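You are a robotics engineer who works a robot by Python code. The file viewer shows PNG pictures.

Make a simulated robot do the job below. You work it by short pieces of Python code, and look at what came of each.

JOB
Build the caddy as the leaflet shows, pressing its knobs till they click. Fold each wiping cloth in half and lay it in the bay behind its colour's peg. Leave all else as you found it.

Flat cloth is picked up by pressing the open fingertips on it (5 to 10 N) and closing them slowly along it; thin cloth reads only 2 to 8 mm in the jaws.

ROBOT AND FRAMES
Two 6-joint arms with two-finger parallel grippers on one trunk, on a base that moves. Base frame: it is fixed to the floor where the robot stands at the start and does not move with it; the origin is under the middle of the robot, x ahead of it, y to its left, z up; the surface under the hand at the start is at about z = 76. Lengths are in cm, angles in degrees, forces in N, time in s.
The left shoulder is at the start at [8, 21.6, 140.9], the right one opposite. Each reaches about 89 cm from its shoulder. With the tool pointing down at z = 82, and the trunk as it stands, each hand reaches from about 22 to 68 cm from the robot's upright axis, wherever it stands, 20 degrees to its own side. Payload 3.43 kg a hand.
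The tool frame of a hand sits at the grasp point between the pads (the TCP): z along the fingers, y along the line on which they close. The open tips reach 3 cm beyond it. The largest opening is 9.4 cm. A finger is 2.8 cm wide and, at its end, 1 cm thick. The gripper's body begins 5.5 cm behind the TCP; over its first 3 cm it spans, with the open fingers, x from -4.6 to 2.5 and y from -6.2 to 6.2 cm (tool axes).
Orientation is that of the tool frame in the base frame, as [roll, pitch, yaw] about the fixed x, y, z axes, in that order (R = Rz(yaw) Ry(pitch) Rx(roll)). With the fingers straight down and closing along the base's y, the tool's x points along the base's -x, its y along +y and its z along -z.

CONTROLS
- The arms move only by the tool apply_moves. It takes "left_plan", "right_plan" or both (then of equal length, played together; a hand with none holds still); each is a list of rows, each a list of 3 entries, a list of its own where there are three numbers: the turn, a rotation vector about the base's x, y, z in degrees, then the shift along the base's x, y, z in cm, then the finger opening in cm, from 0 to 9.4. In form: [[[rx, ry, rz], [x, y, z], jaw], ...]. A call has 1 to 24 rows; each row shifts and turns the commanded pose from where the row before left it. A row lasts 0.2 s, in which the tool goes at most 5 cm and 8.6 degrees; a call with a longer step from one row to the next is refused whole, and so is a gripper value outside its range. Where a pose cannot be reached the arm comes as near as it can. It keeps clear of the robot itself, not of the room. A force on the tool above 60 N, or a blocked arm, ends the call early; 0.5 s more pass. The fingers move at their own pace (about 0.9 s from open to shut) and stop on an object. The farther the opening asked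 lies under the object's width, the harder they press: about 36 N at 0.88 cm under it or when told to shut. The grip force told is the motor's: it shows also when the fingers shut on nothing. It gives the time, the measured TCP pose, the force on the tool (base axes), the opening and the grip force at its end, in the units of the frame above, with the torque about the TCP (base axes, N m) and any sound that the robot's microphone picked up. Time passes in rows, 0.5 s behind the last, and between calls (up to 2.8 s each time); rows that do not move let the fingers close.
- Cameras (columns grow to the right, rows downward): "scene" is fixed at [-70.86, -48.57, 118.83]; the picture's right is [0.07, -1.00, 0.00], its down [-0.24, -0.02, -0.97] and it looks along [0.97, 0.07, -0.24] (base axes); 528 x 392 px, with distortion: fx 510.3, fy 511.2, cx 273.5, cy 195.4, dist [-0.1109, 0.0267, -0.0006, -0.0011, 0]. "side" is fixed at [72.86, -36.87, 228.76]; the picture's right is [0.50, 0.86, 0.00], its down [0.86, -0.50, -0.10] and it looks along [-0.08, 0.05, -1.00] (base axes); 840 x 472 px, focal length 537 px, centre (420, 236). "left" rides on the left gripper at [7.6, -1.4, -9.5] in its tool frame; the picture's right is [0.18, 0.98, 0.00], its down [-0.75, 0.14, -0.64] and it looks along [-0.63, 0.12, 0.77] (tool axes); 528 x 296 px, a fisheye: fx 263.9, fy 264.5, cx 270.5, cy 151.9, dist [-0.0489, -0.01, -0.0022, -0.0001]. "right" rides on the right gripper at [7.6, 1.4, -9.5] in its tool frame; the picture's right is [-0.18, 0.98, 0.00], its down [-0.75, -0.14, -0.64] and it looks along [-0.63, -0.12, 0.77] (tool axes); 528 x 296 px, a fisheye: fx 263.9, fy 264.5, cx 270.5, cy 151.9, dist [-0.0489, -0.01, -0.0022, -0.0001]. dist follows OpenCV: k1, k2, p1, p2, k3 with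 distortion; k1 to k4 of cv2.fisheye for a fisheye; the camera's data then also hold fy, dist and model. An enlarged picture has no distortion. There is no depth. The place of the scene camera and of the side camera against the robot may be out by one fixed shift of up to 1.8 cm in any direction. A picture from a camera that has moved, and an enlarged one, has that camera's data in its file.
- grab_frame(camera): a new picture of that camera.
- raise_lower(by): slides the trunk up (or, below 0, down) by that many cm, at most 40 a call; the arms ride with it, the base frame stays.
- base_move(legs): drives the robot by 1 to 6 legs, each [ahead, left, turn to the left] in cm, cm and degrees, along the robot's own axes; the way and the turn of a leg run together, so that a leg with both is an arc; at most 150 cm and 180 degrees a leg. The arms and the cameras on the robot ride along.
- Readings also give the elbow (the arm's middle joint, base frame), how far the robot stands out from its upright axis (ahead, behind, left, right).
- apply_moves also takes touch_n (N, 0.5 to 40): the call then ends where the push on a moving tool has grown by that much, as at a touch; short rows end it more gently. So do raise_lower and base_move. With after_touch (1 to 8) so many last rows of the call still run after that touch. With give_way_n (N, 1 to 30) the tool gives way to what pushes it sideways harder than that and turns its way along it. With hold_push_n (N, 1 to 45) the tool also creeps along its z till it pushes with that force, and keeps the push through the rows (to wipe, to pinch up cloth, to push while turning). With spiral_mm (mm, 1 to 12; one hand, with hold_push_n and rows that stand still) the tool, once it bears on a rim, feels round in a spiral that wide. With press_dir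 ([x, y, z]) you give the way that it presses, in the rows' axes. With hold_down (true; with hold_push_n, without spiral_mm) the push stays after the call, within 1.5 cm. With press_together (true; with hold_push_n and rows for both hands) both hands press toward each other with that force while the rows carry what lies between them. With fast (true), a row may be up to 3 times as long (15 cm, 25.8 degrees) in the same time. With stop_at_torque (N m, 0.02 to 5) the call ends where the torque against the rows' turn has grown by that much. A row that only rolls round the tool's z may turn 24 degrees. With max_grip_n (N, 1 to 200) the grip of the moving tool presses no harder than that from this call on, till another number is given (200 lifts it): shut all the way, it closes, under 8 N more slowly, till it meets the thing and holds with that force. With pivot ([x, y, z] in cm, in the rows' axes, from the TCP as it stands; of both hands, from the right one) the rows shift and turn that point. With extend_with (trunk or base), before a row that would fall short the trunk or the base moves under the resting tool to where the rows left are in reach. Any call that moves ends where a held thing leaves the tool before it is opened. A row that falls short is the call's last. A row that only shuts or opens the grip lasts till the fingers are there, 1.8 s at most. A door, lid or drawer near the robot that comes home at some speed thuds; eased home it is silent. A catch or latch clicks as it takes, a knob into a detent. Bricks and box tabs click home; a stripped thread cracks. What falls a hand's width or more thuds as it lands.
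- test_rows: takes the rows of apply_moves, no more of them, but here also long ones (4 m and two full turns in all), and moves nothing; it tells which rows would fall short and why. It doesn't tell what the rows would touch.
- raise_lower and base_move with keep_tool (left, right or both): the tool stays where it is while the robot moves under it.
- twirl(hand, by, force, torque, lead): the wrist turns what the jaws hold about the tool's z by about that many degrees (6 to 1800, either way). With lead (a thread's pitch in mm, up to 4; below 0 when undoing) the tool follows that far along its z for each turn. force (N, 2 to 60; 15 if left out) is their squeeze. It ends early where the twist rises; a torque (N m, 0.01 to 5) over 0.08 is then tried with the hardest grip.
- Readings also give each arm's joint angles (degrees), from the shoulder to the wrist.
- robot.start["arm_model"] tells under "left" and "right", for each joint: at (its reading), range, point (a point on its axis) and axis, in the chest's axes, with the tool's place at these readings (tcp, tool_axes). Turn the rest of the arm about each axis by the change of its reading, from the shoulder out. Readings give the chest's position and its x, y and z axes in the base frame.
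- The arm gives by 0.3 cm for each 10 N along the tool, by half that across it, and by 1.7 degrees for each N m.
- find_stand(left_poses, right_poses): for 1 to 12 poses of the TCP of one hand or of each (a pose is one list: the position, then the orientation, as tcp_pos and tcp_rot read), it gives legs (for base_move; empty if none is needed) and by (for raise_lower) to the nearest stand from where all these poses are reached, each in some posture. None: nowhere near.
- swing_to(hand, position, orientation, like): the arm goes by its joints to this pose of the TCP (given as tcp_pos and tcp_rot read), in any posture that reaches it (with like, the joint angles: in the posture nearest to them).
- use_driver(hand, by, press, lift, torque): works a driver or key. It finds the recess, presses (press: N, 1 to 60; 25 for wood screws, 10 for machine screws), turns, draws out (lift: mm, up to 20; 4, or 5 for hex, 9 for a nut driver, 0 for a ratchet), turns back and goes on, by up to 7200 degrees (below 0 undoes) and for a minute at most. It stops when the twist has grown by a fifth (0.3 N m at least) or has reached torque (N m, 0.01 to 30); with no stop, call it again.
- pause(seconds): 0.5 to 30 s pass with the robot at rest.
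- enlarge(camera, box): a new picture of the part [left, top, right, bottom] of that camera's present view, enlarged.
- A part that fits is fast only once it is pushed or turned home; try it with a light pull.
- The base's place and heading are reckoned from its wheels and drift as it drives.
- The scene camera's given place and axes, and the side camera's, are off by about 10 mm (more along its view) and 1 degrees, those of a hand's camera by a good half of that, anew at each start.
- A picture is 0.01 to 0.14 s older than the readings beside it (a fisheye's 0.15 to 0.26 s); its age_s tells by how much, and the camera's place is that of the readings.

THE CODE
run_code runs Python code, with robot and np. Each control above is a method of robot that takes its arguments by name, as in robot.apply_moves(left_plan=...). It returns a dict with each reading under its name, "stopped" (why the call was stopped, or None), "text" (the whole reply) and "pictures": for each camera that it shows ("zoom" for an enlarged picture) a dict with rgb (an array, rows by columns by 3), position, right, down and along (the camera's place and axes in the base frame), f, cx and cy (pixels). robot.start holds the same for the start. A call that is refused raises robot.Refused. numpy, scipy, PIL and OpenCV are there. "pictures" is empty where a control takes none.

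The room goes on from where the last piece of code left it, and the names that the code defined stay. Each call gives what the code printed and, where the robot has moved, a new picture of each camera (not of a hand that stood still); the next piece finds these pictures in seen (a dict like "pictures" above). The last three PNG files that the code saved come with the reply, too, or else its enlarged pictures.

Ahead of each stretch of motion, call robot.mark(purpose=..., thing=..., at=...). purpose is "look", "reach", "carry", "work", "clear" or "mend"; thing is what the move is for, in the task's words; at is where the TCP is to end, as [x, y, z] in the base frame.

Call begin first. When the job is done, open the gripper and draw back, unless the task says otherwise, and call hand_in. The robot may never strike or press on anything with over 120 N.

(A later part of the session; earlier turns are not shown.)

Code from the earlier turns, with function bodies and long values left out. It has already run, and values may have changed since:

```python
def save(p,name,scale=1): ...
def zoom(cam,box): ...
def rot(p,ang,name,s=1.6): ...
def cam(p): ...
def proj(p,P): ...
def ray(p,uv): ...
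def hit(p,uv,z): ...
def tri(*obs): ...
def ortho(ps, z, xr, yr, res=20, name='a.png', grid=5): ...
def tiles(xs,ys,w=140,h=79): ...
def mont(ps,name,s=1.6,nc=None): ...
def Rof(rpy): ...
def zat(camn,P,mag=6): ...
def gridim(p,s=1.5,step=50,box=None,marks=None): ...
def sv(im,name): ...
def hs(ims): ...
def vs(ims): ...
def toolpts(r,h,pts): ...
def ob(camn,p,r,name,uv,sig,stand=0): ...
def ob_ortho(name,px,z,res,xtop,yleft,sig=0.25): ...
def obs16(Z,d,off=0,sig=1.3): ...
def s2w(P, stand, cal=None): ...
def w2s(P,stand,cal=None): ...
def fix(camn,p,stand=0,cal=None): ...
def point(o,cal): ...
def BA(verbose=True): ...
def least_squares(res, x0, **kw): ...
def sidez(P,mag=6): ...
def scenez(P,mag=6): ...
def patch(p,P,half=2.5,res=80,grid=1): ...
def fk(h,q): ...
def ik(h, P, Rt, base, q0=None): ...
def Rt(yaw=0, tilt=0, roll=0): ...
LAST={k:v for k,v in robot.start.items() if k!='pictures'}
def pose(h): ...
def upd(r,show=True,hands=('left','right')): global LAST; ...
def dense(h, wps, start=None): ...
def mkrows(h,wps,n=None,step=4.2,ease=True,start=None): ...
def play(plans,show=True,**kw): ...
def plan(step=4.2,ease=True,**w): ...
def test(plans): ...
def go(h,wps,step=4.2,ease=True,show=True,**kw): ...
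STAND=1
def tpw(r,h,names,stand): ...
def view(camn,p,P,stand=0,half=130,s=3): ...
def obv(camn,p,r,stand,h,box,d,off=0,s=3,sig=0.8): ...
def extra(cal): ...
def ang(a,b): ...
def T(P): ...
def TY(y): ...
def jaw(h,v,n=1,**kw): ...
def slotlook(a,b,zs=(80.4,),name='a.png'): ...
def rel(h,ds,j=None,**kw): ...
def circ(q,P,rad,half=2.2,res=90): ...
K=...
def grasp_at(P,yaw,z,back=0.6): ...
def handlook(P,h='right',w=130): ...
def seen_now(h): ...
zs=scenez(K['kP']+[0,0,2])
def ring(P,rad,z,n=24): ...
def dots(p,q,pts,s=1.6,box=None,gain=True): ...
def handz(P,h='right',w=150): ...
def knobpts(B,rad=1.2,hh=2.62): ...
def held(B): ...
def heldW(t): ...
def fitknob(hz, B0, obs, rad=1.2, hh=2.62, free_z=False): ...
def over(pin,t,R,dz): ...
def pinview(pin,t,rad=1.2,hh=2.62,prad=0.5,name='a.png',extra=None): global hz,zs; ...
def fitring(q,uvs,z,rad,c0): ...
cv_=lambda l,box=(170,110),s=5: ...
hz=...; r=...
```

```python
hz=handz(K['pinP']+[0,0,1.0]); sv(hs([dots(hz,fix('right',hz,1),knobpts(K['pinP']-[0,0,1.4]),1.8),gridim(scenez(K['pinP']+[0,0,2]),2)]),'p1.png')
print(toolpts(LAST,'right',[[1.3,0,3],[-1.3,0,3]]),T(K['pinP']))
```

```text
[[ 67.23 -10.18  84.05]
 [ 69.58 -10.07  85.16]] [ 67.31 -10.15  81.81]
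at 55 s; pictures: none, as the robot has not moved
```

View /workdir/runs/start0/p1.png

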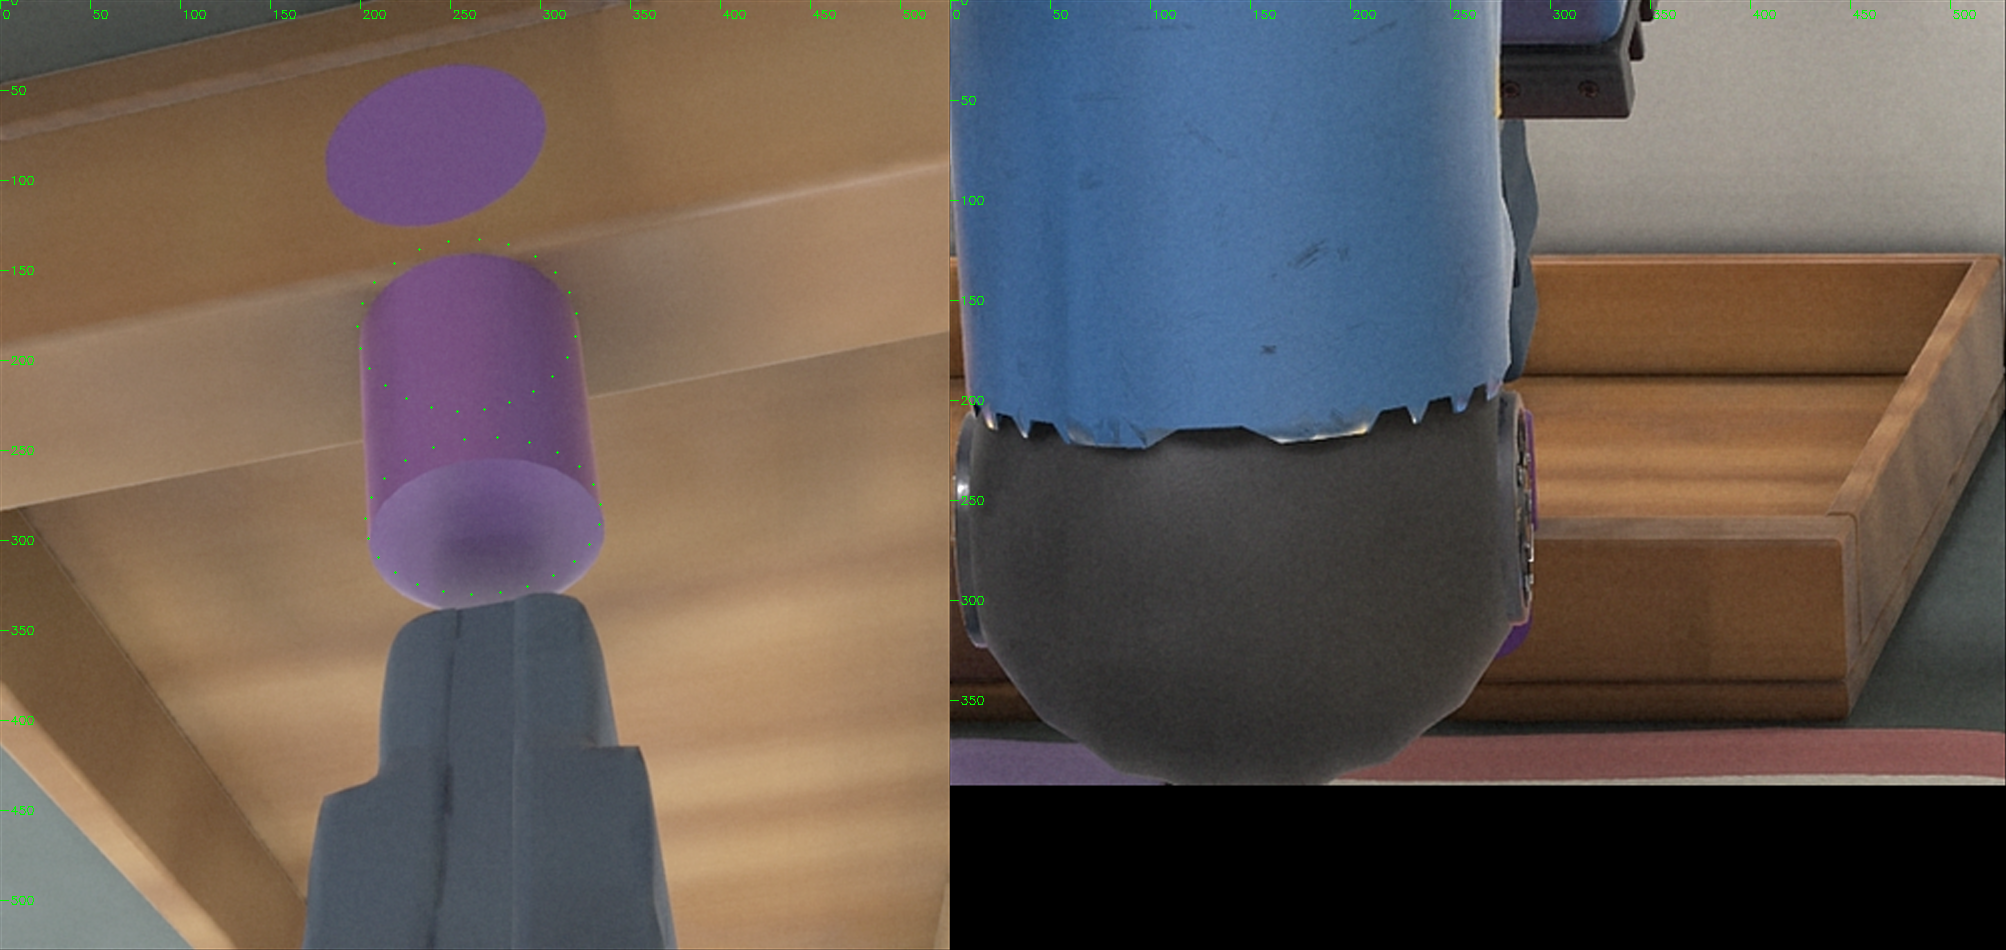

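```python
import os,glob
print(os.getcwd()); fs=sorted(glob.glob('*.png'),key=os.path.getmtime); print(len(fs),[(f,os.path.getsize(f)) for f in fs[-8:]]); print(sv, hs)
```

```text
/workdir/runs/start0
4 [('b.png', 413262), ('c.png', 1154852), ('a.png', 1590459), ('p1.png', 1583315)]
<function sv at 0x7f5c0e9b8720> <function hs at 0x7f5c0949b6a0>
at 55 s; pictures: none, as the robot has not moved
```

```python
r=rel('right',[[0.03,0,-0.3],[0,0,-0.2]]+[[0,0,0]]*6,hold_push_n=45,press_dir=[0.08,0,-1])
print([l for l in r['text'].split('\n') if not l.startswith('left')])
```

```text
right pos [67.12, -10.17, 86.74] rot [-179.9, 26.7, -177.5] F [-1.7, -0.9, 43.8] T [-0.18, 0.05, 0.21] gap 0.0 grip 28.0
  t 56.5 chest [25.25, 6.5, 126.97] stopped: None | right joints allow a turn about the tool's z of: [160.0, -170.0]
['clock: 56.5', 'right_tcp_pos: [67.12, -10.17, 86.74]', 'right_tcp_rot: [-179.9, 26.7, -177.5]', 'right_ft_force: [-1.7, -0.9, 43.8]', 'right_mean force: [-1.72, -0.66, 41.96]', 'right_torque: [-0.18, 0.05, 0.21]', 'right_finger_gap: 0.0', 'right_finger_force: 28.0', 'right_joint angles: [-10.2, -11.7, 0.0, 134.7, -3.6, -96.7, 6.7]', 'right_elbow: [30.0, -15.8, 90.7]', "right joints allow a turn about the tool's z of: [160.0, -170.0]", 'trunk travel left (down, up): [-60.1, 23.9]', 'robot x, y, heading: [25.41, 6.01, 0.3]', 'stands out: [44.0, 41.0, 64.0, 35.0]', 'chest position: [25.25, 6.5, 126.97]', 'chest axes: [[1.0, 0.004, 0.0033], [-0.004, 1.0, -0.0012], [-0.0033, 0.0012, 1.0]]']
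at 57 s; pictures: scene, right, left, side
```

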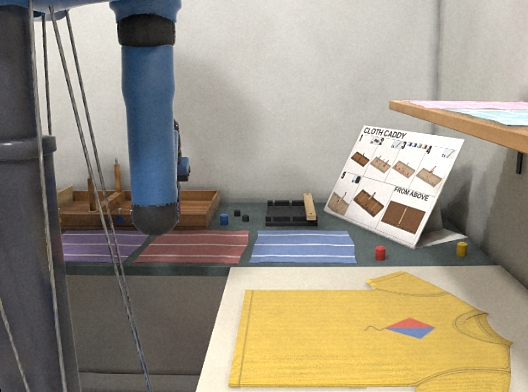

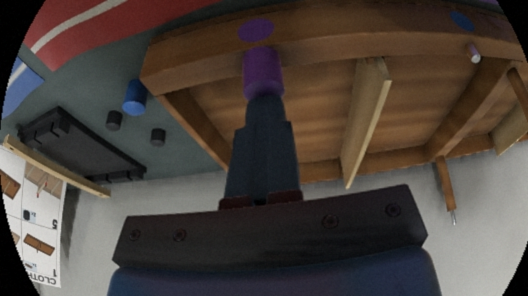

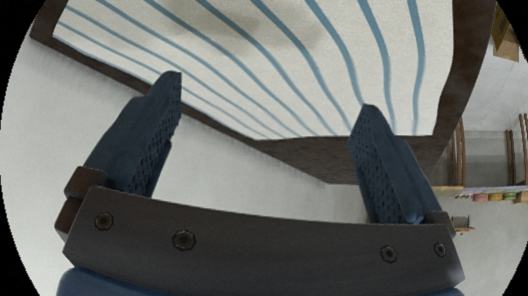

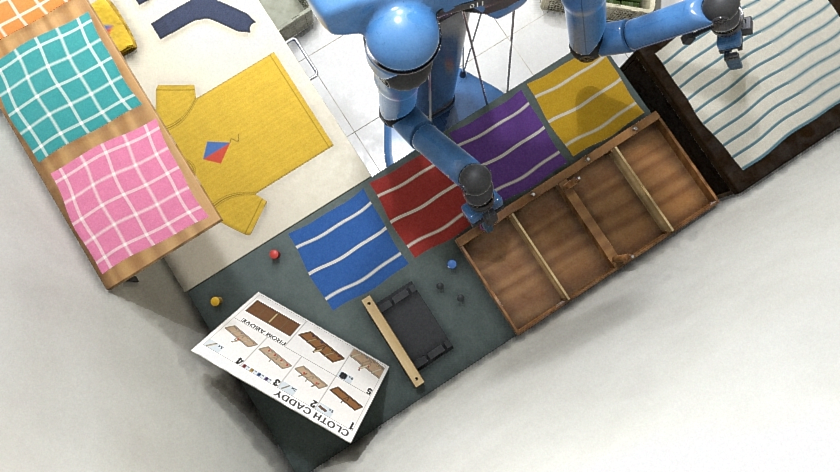

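```python
r=rel('right',[[0.02,0,-0.15],[0.02,0,-0.15],[0,0,0],[0,0,0],[0,0,0]])
print([l for l in r['text'].split('\n') if not l.startswith('left')])
hz=handz(K['pinP']+[-1,0,-1.0],w=70); sv(dots(hz,fix('right',hz,1),ring(K['pinP'],1.2,80.41),1.8),'a.png')
```

```text
right pos [67.11, -10.17, 86.73] rot [-179.9, 26.8, -177.5] F [-3.7, -1.3, 49.9] T [-0.17, 0.11, 0.18] gap 0.0 grip 27.7
  t 57.6 chest [25.15, 6.51, 126.97] stopped: None | right joints allow a turn about the tool's z of: [160.0, -170.0]
['clock: 57.6', 'right_tcp_pos: [67.11, -10.17, 86.73]', 'right_tcp_rot: [-179.9, 26.8, -177.5]', 'right_ft_force: [-3.7, -1.3, 49.9]', 'right_mean force: [-3.67, -1.28, 50.09]', 'right_torque: [-0.17, 0.11, 0.18]', 'right_finger_gap: 0.0', 'right_finger_force: 27.7', 'right_joint angles: [-10.2, -11.7, 0.0, 134.6, -3.6, -96.5, 6.7]', 'right_elbow: [30.0, -15.8, 90.7]', "right joints allow a turn about the tool's z of: [160.0, -170.0]", 'trunk travel left (down, up): [-60.1, 23.9]', 'robot x, y, heading: [25.41, 6.01, 0.3]', 'stands out: [44.0, 41.0, 64.0, 35.0]', 'chest position: [25.15, 6.51, 126.97]', 'chest axes: [[1.0, 0.004, 0.0042], [-0.004, 1.0, -0.0013], [-0.0042, 0.0013, 1.0]]']
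at 58 s; pictures: scene, side, a.png
```

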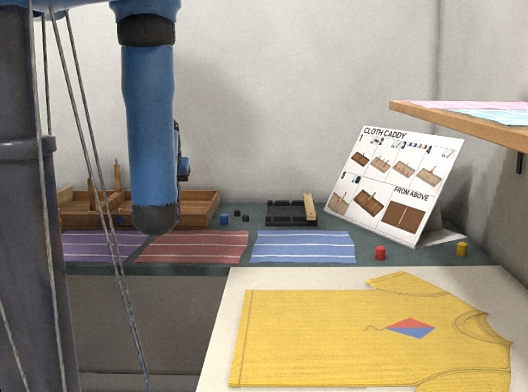

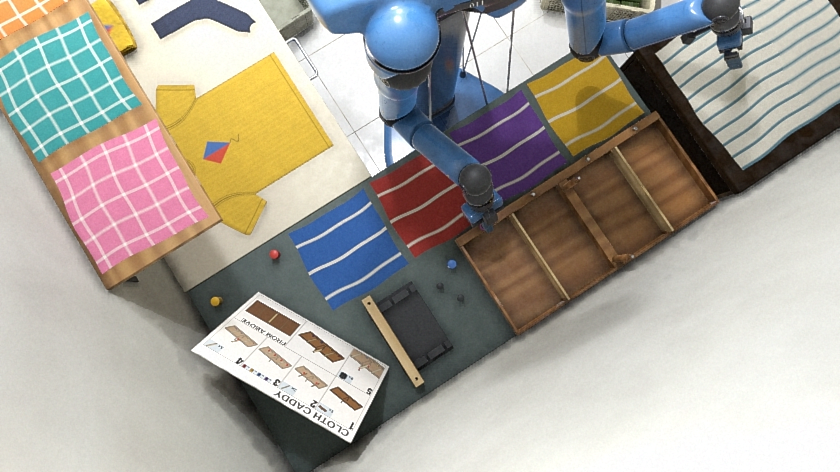

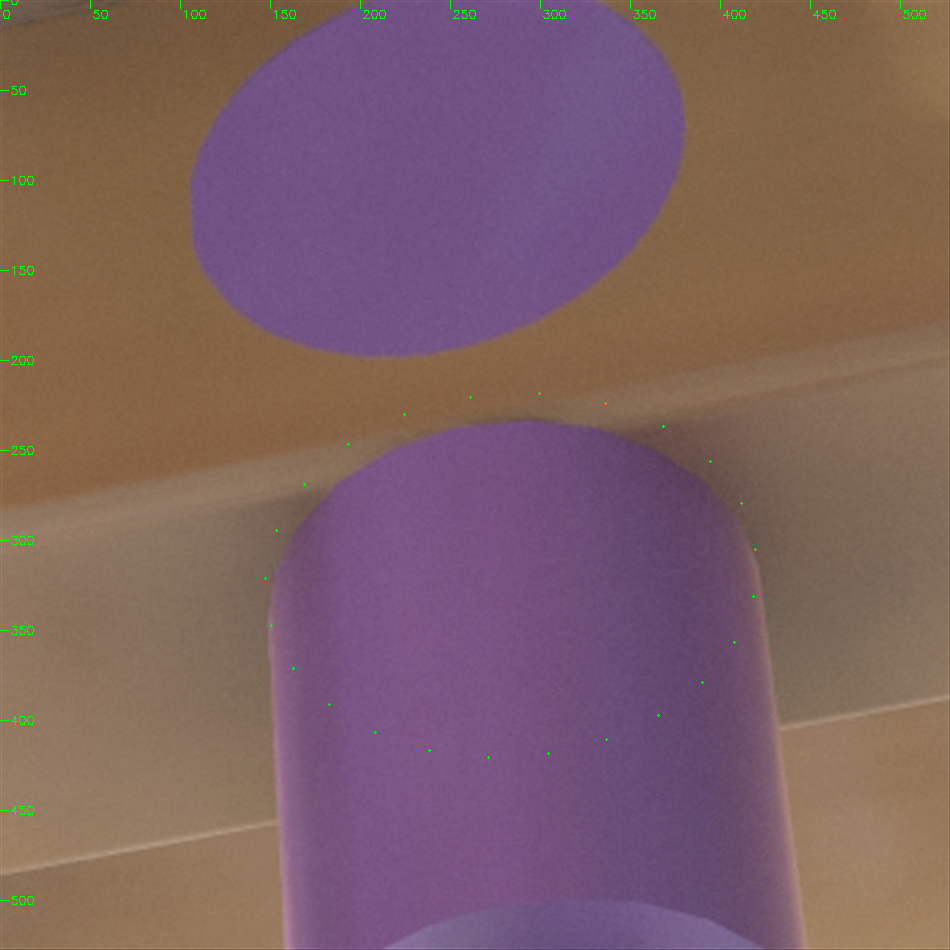

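```python
r=play({'right':[[[0,0,0],[-0.15,0,1.4],0],[[0,0,0],[-0.1,0,1.3],0],[[0,0,0],[0,0,0],3.6]]})
p=pose('right')[0]; g=np.array([66.6,-10.16,84.4])
robot.mark(purpose='work',thing='purple knob',at=g.tolist())
r=go('right',[(g,None)],step=1.0)
r=jaw('right',0); z0=LAST['right_tcp_pos'][2]; f0=LAST['right_ft_force']
r=rel('right',[[0,0,0.1],[0,0,0.12],[0,0,0],[0,0,0],[0,0,0]]); print(z0,f0,LAST['right_mean force'])
hz=handz(K['pinP']+[-1,0,-1.0],w=70); sv(dots(hz,fix('right',hz,1),ring(K['pinP'],1.2,80.41),1.8),'a.png')
```

```text
right pos [67.11, -10.21, 87.24] rot [-179.9, 25.0, -177.5] F [0.5, 0.3, 1.3] T [-0.05, -0.05, -0.2] gap 3.59 grip 0.0
  t 58.9 chest [25.66, 6.37, 126.96] stopped: None | right joints allow a turn about the tool's z of: [160.0, -170.0]
right pos [66.63, -10.17, 84.4] rot [-179.9, 25.0, -177.5] F [0.4, -0.6, 1.9] T [0.01, 0.05, 0.04] gap 3.59 grip 0.1
  t 59.9 chest [25.65, 6.38, 126.96] stopped: None | right joints allow a turn about the tool's z of: [160.0, -180.0]
right pos [66.63, -10.17, 84.39] rot [-179.9, 25.0, -177.5] F [0.4, -0.6, 2.0] T [0.0, 0.06, 0.04] gap 2.27 grip 36.3
  t 60.6 chest [25.65, 6.38, 126.96] stopped: None | right joints allow a turn about the tool's z of: [160.0, -180.0]
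right pos [66.67, -10.16, 84.57] rot [-179.9, 25.0, -177.5] F [0.5, -1.6, 1.8] T [0.31, 0.01, 0.21] gap 2.27 grip 35.8
  t 61.7 chest [25.65, 6.38, 126.96] stopped: None | right joints allow a turn about the tool's z of: [160.0, -180.0]
84.39 [0.4, -0.6, 2.0] [0.58, -1.46, 1.96]
at 62 s; pictures: scene, right, left, side, a.png
```

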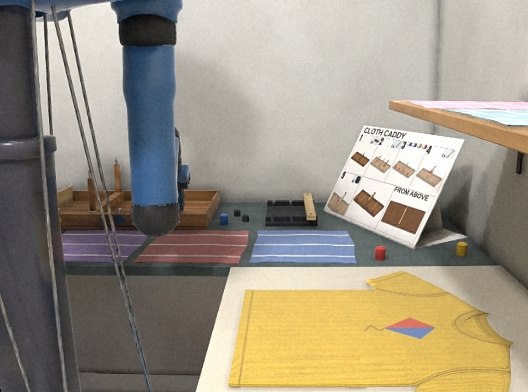

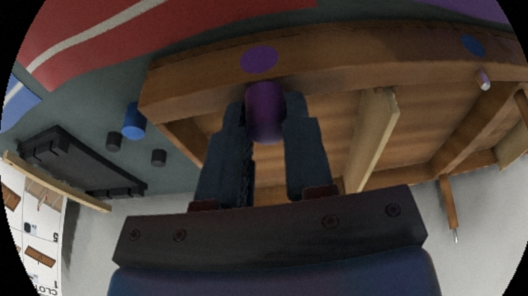

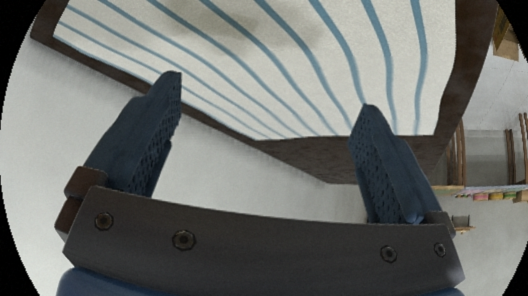

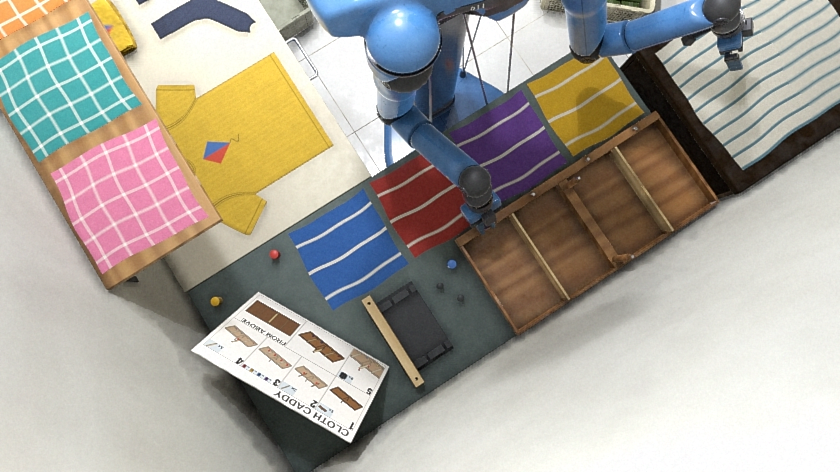

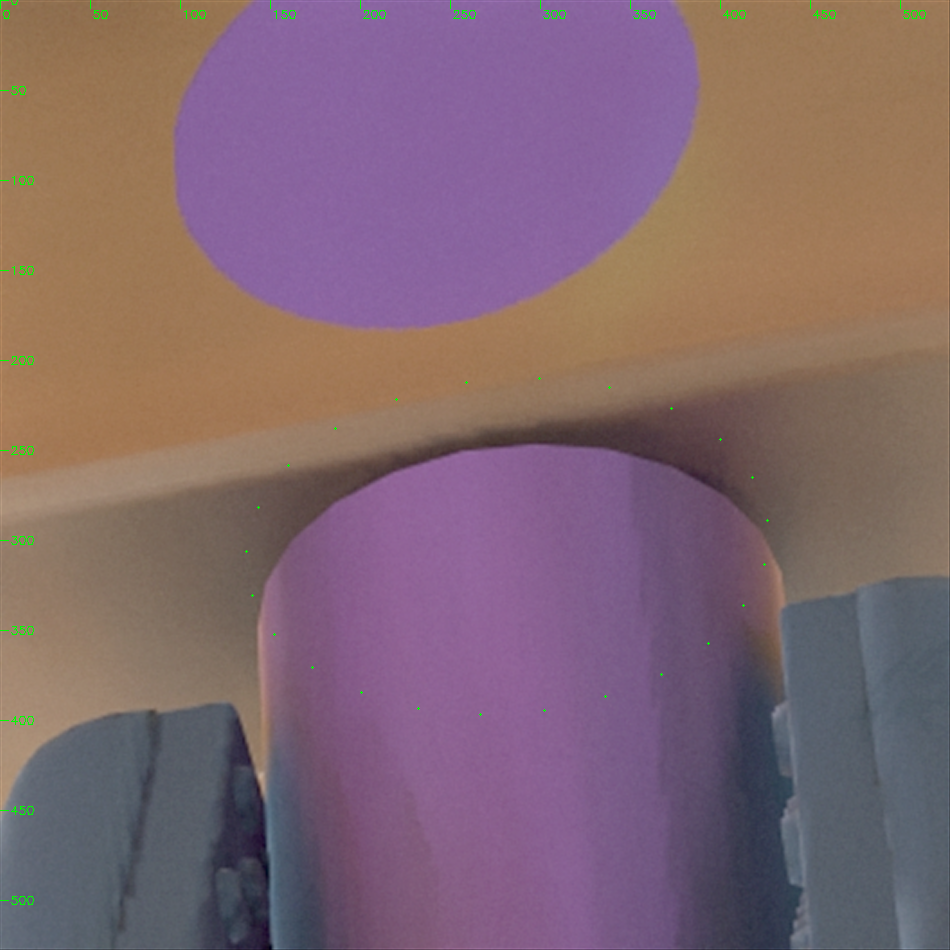

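```python
print([k for k in LAST.keys()][26:])
robot.mark(purpose='carry',thing='purple peg',at=[66.6,-10.16,84.4])
r=rel('right',[[0,0,-0.15]]*3,touch_n=6)
robot.mark(purpose='clear',thing='purple peg',at=[66,-10.2,89])
r=jaw('right',4.6,show=False)
def down(d,n,j): 
    w=np.linspace(1.25,0.6,n); w/=w.sum(); return [[[0,0,0],[float(v) for v in np.array(d)*k],j] for k in w]
def approach(h,wps,g,R,j,up=5.0,n=4,step=4.2):
    return mkrows(h,wps+[(g+[0,0,up],R,j)],step=step)+down([0,0,-up],n,j)
p=pose('right')[0]; R25=Rt(2.4,25); g=grasp_at(K['kB'],2.4,80.1,0.8)
rows=approach('right',[(p+[-0.3,0,3.5],None),(p+[1,-5,4.5],R25)],g,R25,4.6,up=5.5); print(test({'right':rows}))
robot.mark(purpose='reach',thing='blue peg',at=g.tolist())
r=play({'right':rows}); print(g)
B=np.array([K['kB'][0],K['kB'][1],76.06])
hz=handz(B+[0,0,1.5]); sv(hs([dots(hz,fix('right',hz,STAND),knobpts(B),1.6),gridim(scenez(K['pinP']+[0,-4,0]),2)]),'a.png')
```

```text
["right joints allow a turn about the tool's z of", 'left_mean force', 'right_mean force', 'stopped in row 10 (right hand)', 'stopped in row 5 (right hand)', 'stopped in row 6 (right hand)']
right pos [66.61, -10.16, 84.39] rot [-179.9, 25.0, -177.5] F [-0.7, -1.4, 2.5] T [0.19, -0.34, -0.01] gap 2.27 grip 36.2
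  t 62.9 chest [25.64, 6.38, 126.96] stopped: stopped in row 3 (right hand): the force on the tool changed by as much as was asked; the commanded pose now lies on the row's line, as far along as the tool got | right joints allow a turn about the tool's z of: [160.0, -180.0] / stopped in row 3 (right hand): the force on the tool changed by as much as was asked; the commanded pose now lies on the row's line, as far along as the tool got
every row is in reach
right pos [71.02, -23.1, 80.14] rot [179.9, 25.0, -177.5] F [0.5, 1.2, 1.5] T [-0.24, 0.11, -0.11] gap 4.56 grip 0.2
  t 66.1 chest [25.65, 6.38, 126.96] stopped: None | right joints allow a turn about the tool's z of: [190.0, -150.0]
[ 71.06 -23.06  80.1 ]
at 66 s; pictures: scene, right, side, a.png
```

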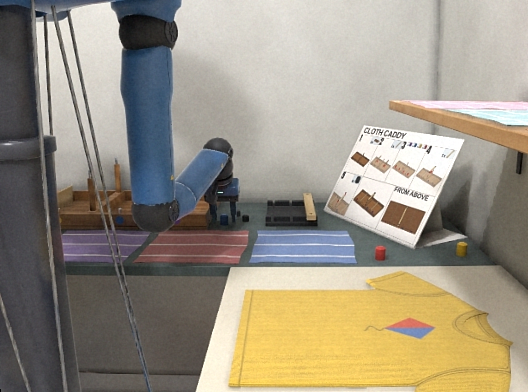

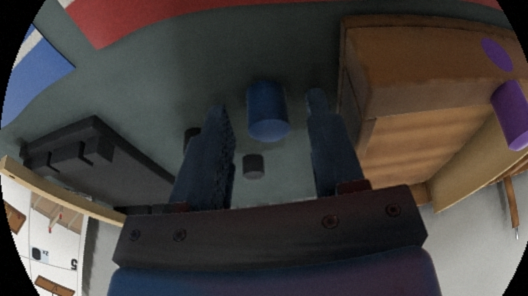

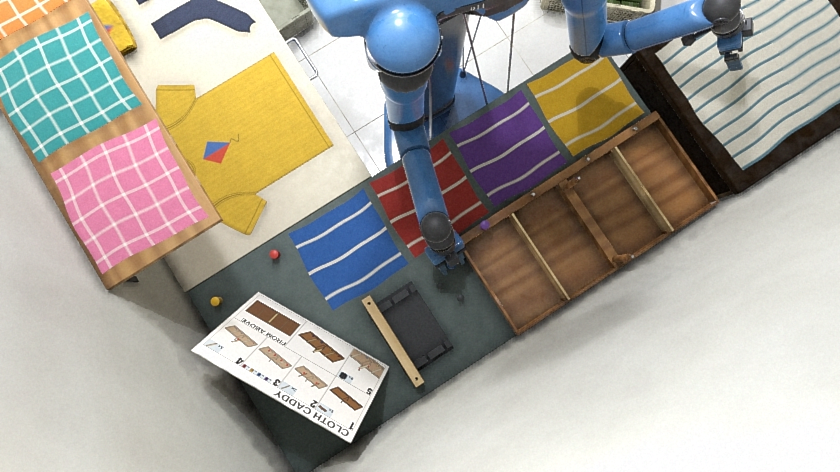

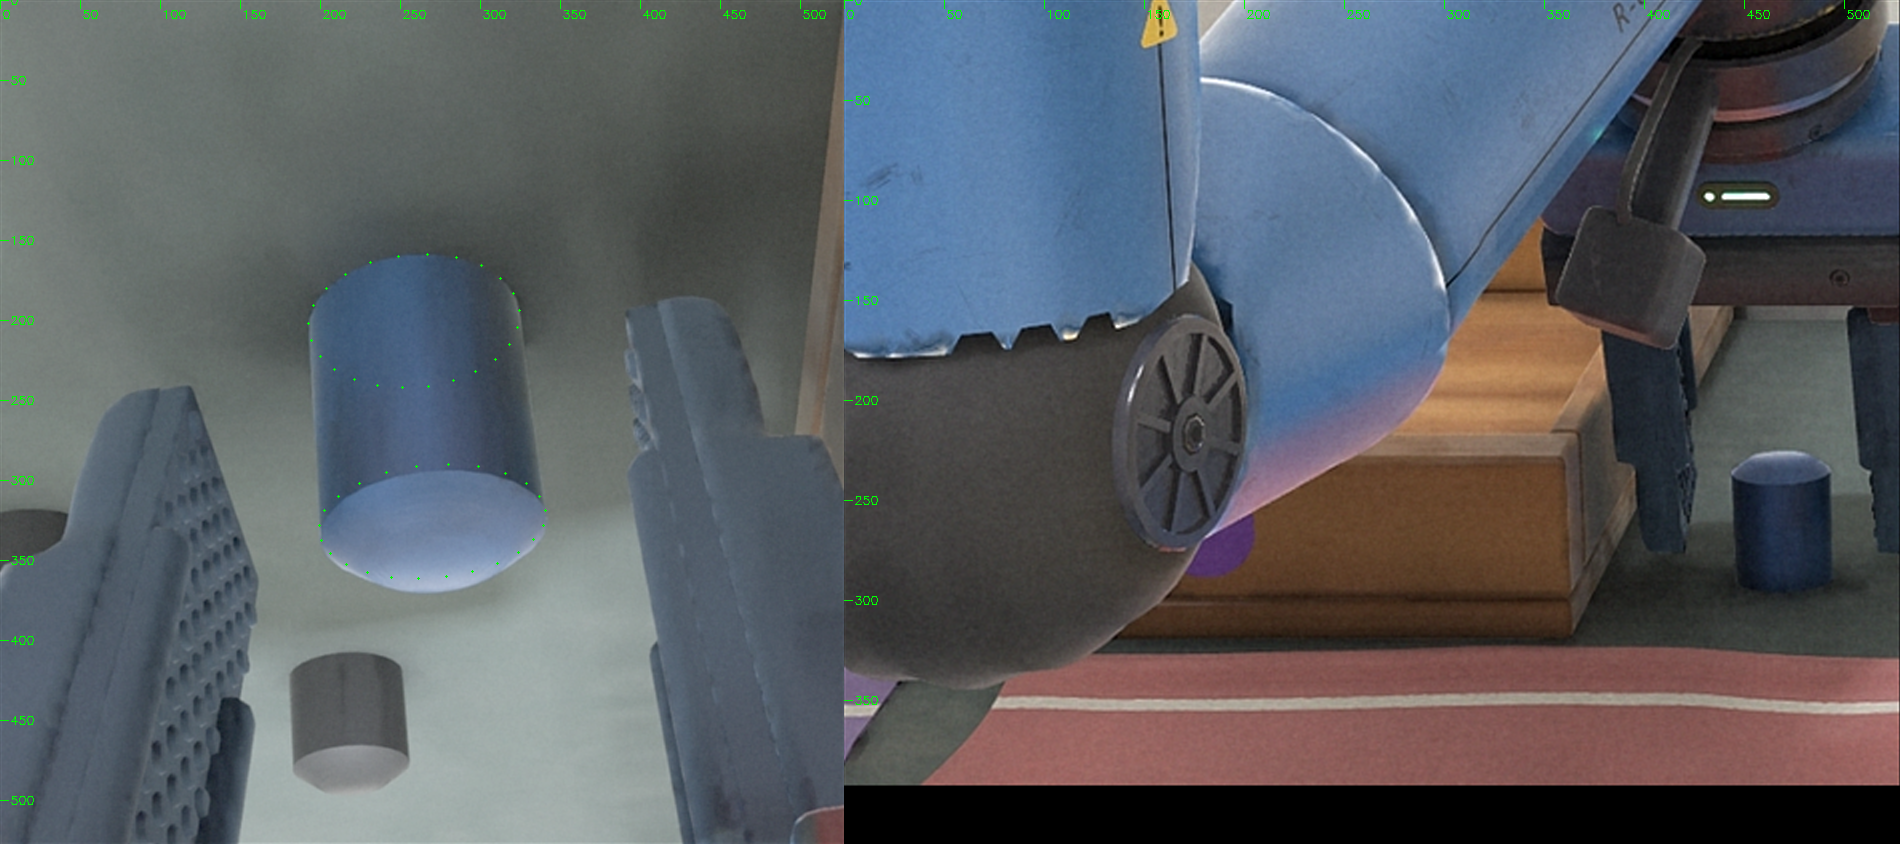

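```python
r=jaw('right',0); HK=held(B); print(HK); HK[1]=0
p=pose('right')[0]; hv=over('pinB',HK,R25,0.5)+[0.08,0,0]
robot.mark(purpose='carry',thing='blue peg',at=(hv-[0,0,1.9]).tolist())
r=go('right',[(p+[0,0,3.5],None),(p+[-2,4,9],R25),(hv+[0.3,-10,3.3],R25),(hv+[0,-1.0,2.0],R25),(hv,R25)],step=3.8); print(hv)
```

```text
right pos [71.05, -23.09, 80.14] rot [179.9, 25.0, -177.5] F [0.1, 1.1, 1.4] T [-0.13, -0.02, 0.02] gap 2.27 grip 36.0
  t 67.2 chest [25.65, 6.37, 126.96] stopped: None | right joints allow a turn about the tool's z of: [190.0, -150.0]
[0.98 0.02 4.04]
right pos [65.89, 5.94, 86.39] rot [-180.0, 25.0, -177.6] F [1.0, -1.3, 0.7] T [0.17, -0.07, 0.21] gap 2.27 grip 35.8
  t 69.8 chest [25.65, 6.36, 126.96] stopped: None | right joints allow a turn about the tool's z of: [140.0, -200.0]
[65.89  5.97 86.39]
at 70 s; pictures: scene, right, side
```

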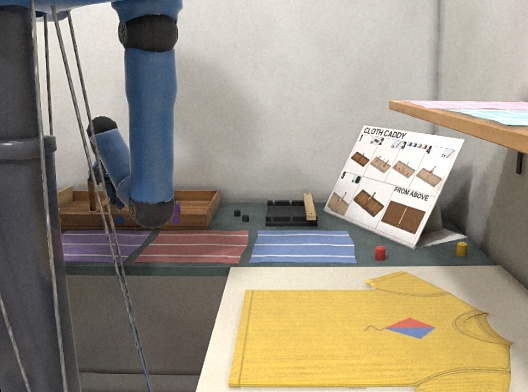

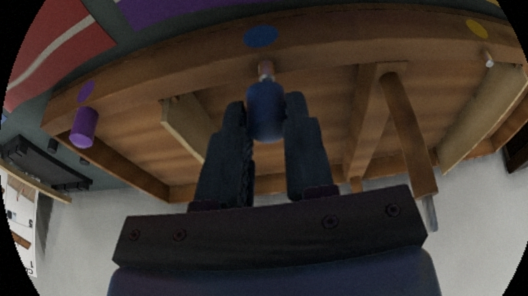

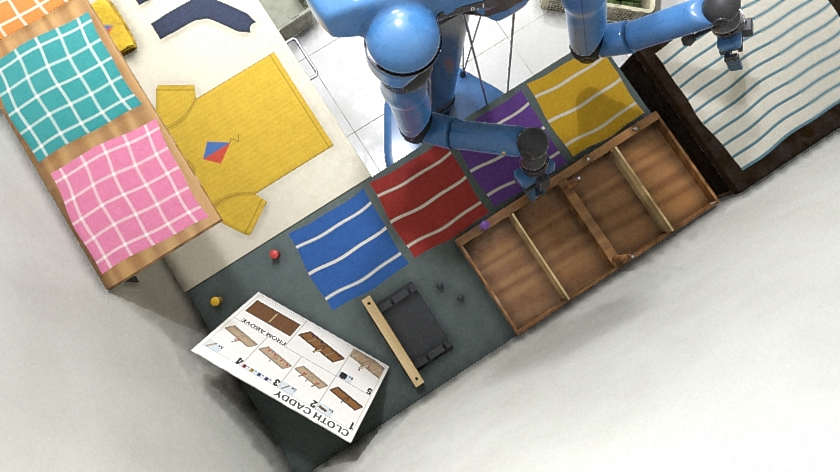

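```python
def pinview(pin,t,rad=1.2,hh=2.62,prad=0.5,ph=1.4,name='a.png'):
    global hz,zs,hq
    hz=handz(K[pin]+[0,0,0.4],w=110); hq=fix('right',hz,STAND)
    pts=np.vstack([knobpts(heldW(t),rad,hh),ring(K[pin],prad,K[pin][2]-0.1,12),ring(K[pin],prad,K[pin][2]-ph,12)])
    zs=scenez(K[pin]+[0,0,2]); u=proj(fix('scene',zs),K[pin]+[0,0,1]).astype(int)
    sv(hs([dots(hz,hq,pts,2),dots(zs,fix('scene',zs),pts,4,box=(u[0]-80,u[1]-100,u[0]+80,u[1]+80))]),name)
pinview('pinB',HK)
```

```text
at 70 s; pictures: a.png
```

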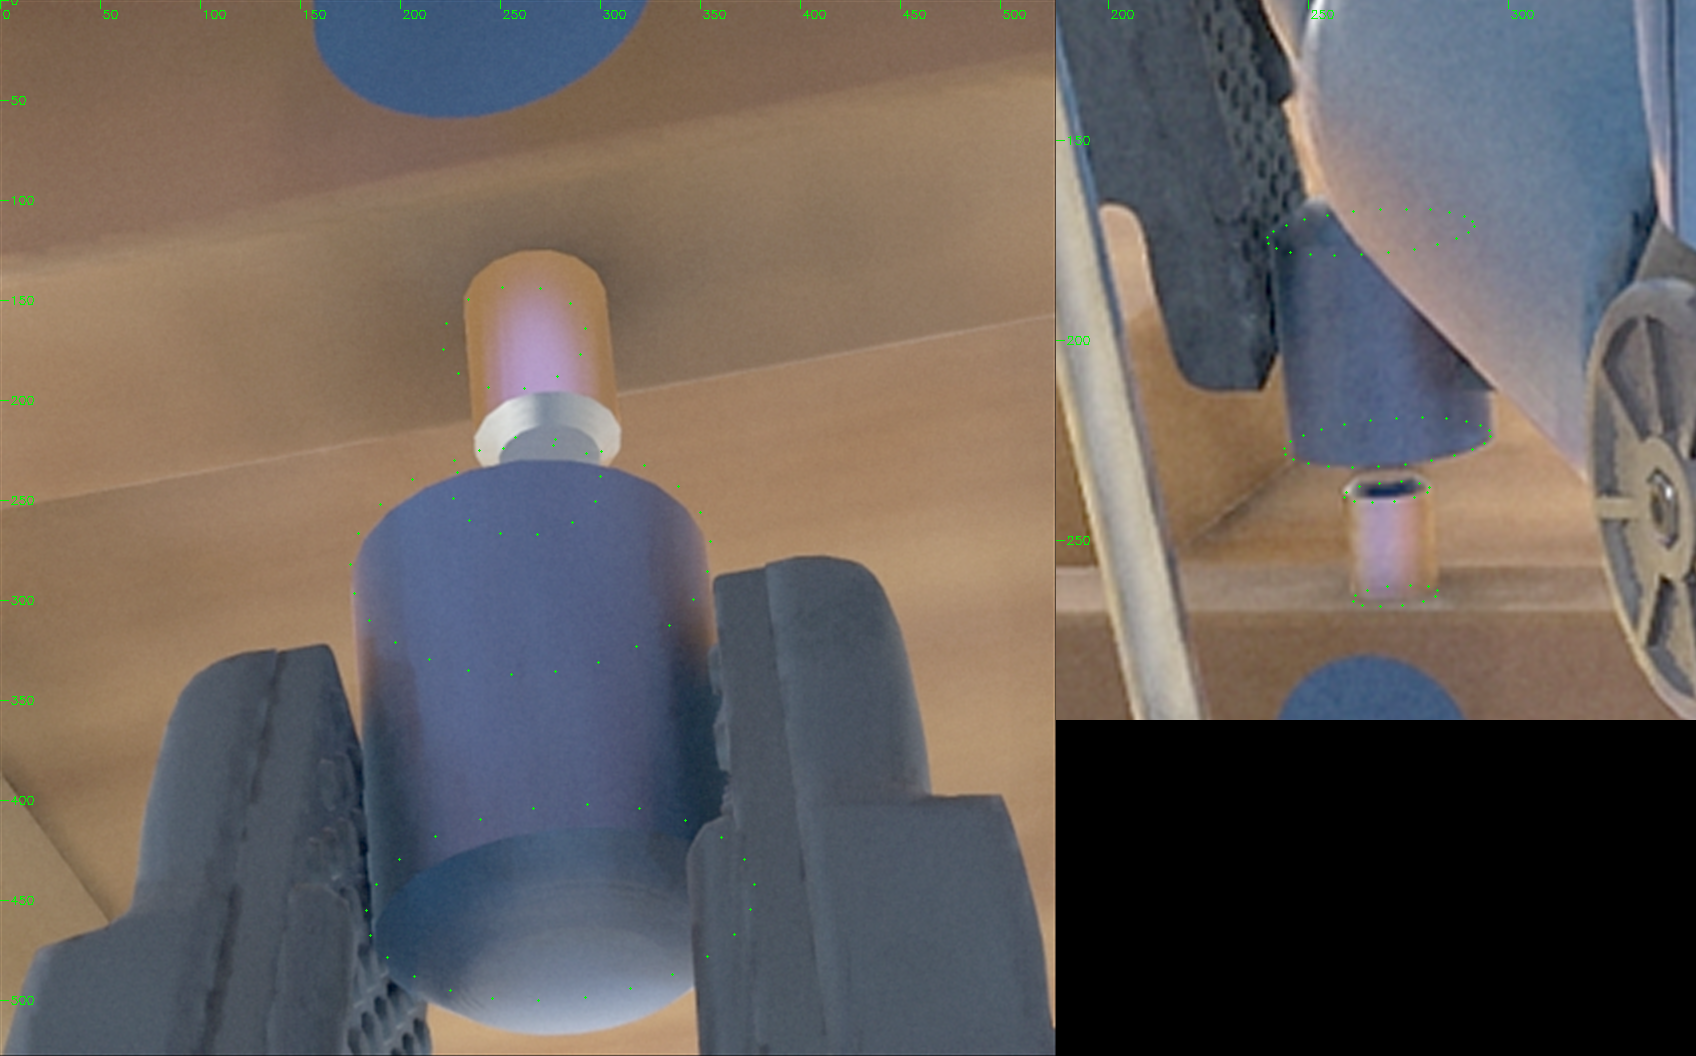

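```python
upd(robot.pause(seconds=0.5),hands=('right',))
pinview('pinB',HK)
```

```text
right pos [65.89, 5.95, 86.37] rot [179.9, 25.0, -177.5] F [1.1, -1.8, -0.1] T [0.1, -0.05, 0.19] gap 2.27 grip 36.6
  t 70.3 chest [25.65, 6.37, 126.96] stopped: None |
at 70 s; pictures: scene, side, a.png
```

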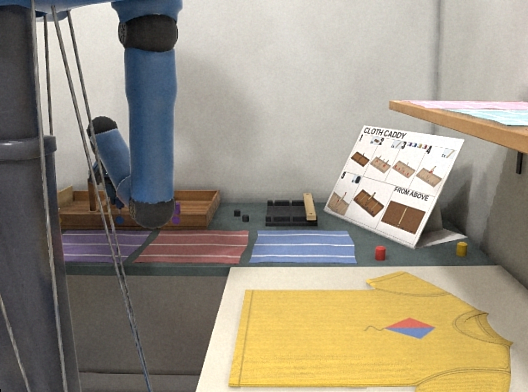

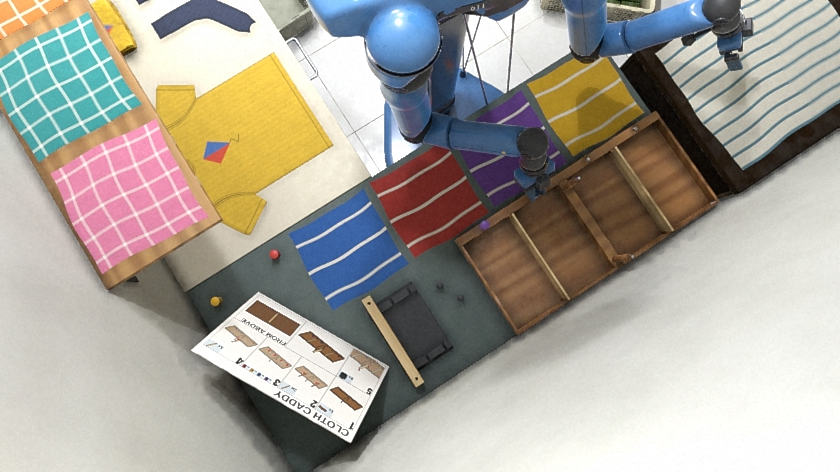

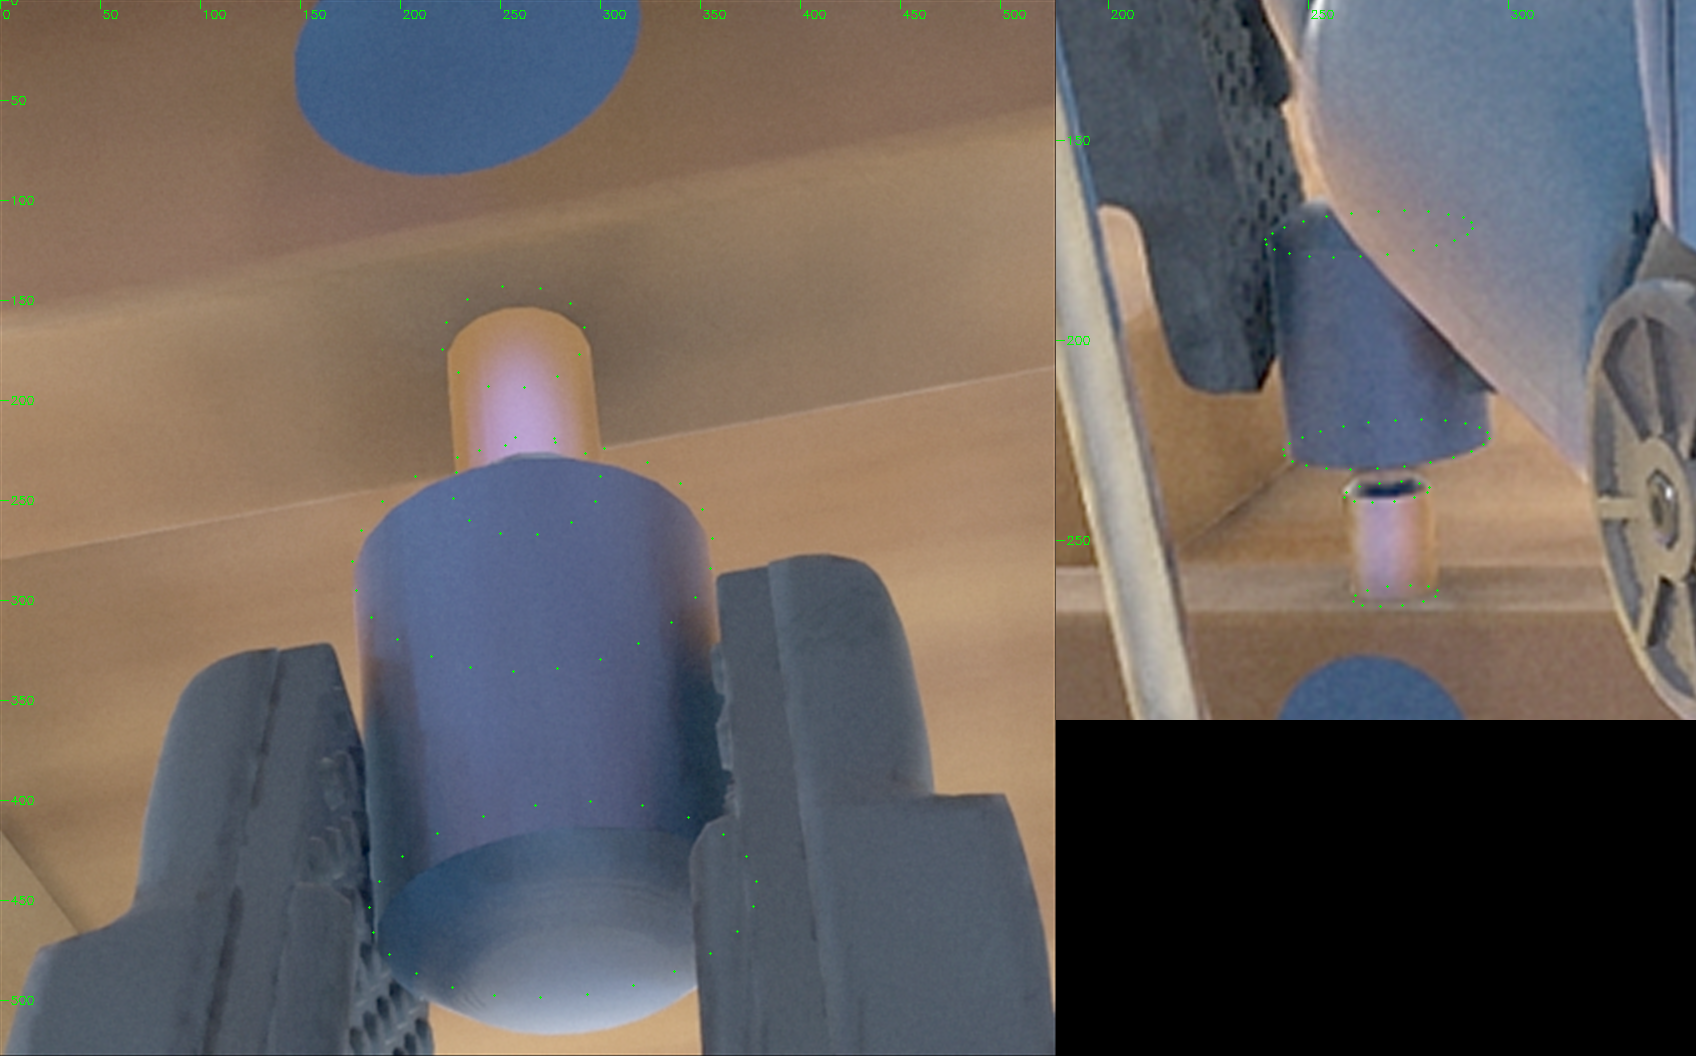

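```python
r=rel('right',[[0.02,0,-0.4]]+[[0,0,-0.4]]*5,touch_n=8)
def boxpts(x,y,z,n=5): return np.array(np.meshgrid(np.linspace(*x,n),np.linspace(*y,n),np.linspace(*z,n))).reshape(3,-1).T
def handpts(gap,h='right'):
    sg=1 if h=='right' else -1; g=gap/2
    P=[boxpts((-1.4,1.4),(g,g+1.05),(0.6,3),3),boxpts((-1.4,1.4),(-g-1.05,-g),(0.6,3),3),boxpts((-1.4,1.4),(g,g+1.5),(-5.5,0.6),4),boxpts((-1.4,1.4),(-g-1.5,-g),(-5.5,0.6),4),boxpts((-2.5,2.5),(-4.75,4.75),(-10.7,-5.5),7),boxpts((-4.6,-2.4),(-1.7,1.7),(-10.2,-6),3),boxpts((6.3,9.8),(sg*1.4-1.6,sg*1.4+1.6),(-12,-8.3),3)]
    a=np.linspace(0,6.28,12)
    for z,rr in[(-12,3.6),(-15,3.8),(-18,4),(-20.5,4.4),(-23,3.5)]: P.append(np.stack([rr*np.cos(a),rr*np.sin(a),np.full(12,z)],1))
    return np.vstack(P)
from scipy.spatial import cKDTree
LF=np.array([[51.55,-73.63,76.4],[88.09,-52.2,76.3],[95.59,-65.06,102.47],[59.13,-86.48,102.58]])
uu,vv=np.meshgrid(np.linspace(0,1,85),np.linspace(0,1,60)); uu=uu.ravel()[:,None];vv=vv.ravel()[:,None]
LEAF=cKDTree((LF[0]*(1-uu)+LF[1]*uu)*(1-vv)+(LF[3]*(1-uu)+LF[2]*uu)*vv)
BASE=(25.65,6.37,0.3,126.96)
for yaw in(-62,-70,-78):
  for tilt in(30,34,38):
    R=Rt(yaw,tilt); g=grasp_at(K['kY'],yaw,80.1,0.9); out=[]
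    for dz in(0,4):
        P=s2w(g+[0,0,dz]+handpts(4.8)@R.T,1); out.append(round(LEAF.query(P)[0].min(),1))
    q,e,pts=ik('right',g,R,BASE); print(yaw,tilt,'leaf',out,'minz',round(P[:,2].min()-4,1),'ik',round(e,2),q.round(0))
```

```text
right pos [65.94, 6.02, 85.9] rot [179.9, 25.0, -177.5] F [0.5, -0.6, 1.4] T [0.03, 0.12, 0.02] gap 2.27 grip 35.0
  t 71.4 chest [25.63, 6.38, 126.96] stopped: stopped in row 3 (right hand): the force on the tool changed by as much as was asked; the commanded pose now lies on the row's line, as far along as the tool got | right joints allow a turn about the tool's z of: [140.0, -200.0] / stopped in row 3 (right hand): the force on the tool changed by as much as was asked; the commanded pose now lies on the row's line, as far along as the tool got
-62 30 leaf [np.float64(3.5), np.float64(3.8)] minz 76.8 ik 0.0 [ 82.  47.   0.  37.  12. -56. -24.]
-62 34 leaf [np.float64(3.5), np.float64(4.0)] minz 76.8 ik 0.0 [ 82.  43.   0.  42.  14. -54. -25.]
-62 38 leaf [np.float64(3.5), np.float64(4.1)] minz 76.9 ik 0.0 [ 83.  41.   0.  46.  16. -51. -26.]
-70 30 leaf [np.float64(2.9), np.float64(3.5)] minz 76.8 ik 0.0 [ 80.  45.   0.  40.   6. -56. -12.]
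-70 34 leaf [np.float64(2.9), np.float64(3.6)] minz 76.8 ik 0.0 [ 81.  42.   0.  45.   7. -53. -13.]
-70 38 leaf [np.float64(2.9), np.float64(3.6)] minz 76.9 ik 0.0 [ 81.  39.   0.  48.   8. -50. -14.]
-78 30 leaf [np.float64(2.1), np.float64(3.0)] minz 76.8 ik 0.0 [ 79.  45.   0.  41.   0. -56.  -1.]
-78 34 leaf [np.float64(2.0), np.float64(3.0)] minz 76.8 ik 0.0 [ 79.  42.   0.  46.   0. -53.  -1.]
-78 38 leaf [np.float64(2.0), np.float64(3.0)] minz 76.9 ik 0.0 [ 79.  39.   0.  49.   0. -50.  -1.]
at 71 s; pictures: scene, right, side
```

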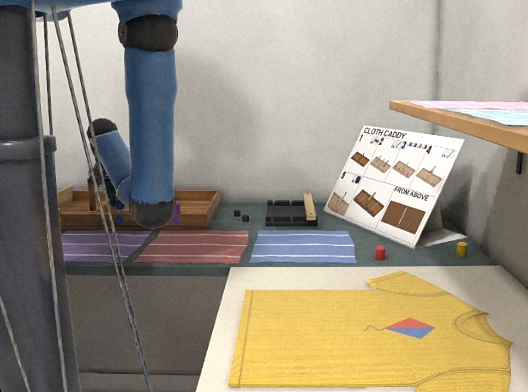

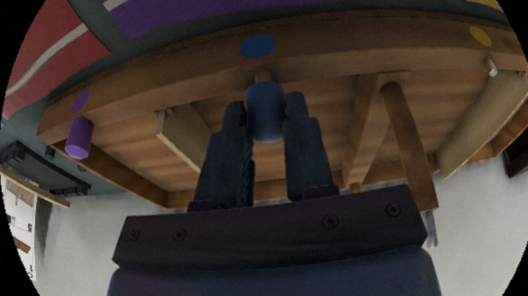

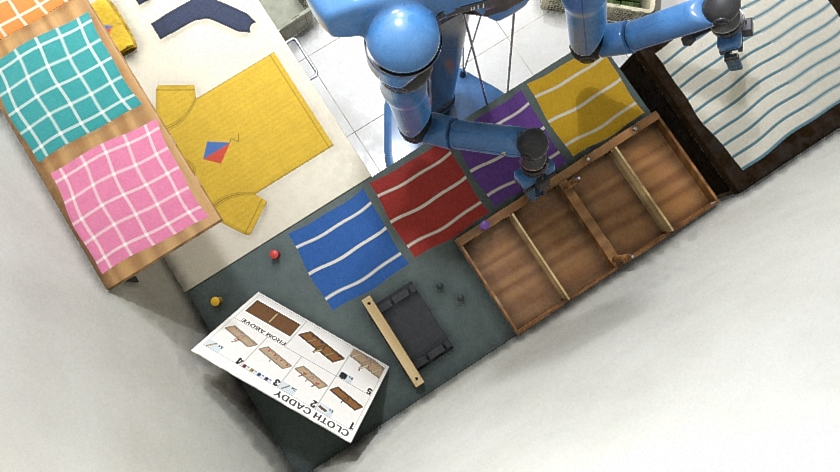

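```python
pinview('pinB',HK)
```

```text
at 71 s; pictures: a.png
```

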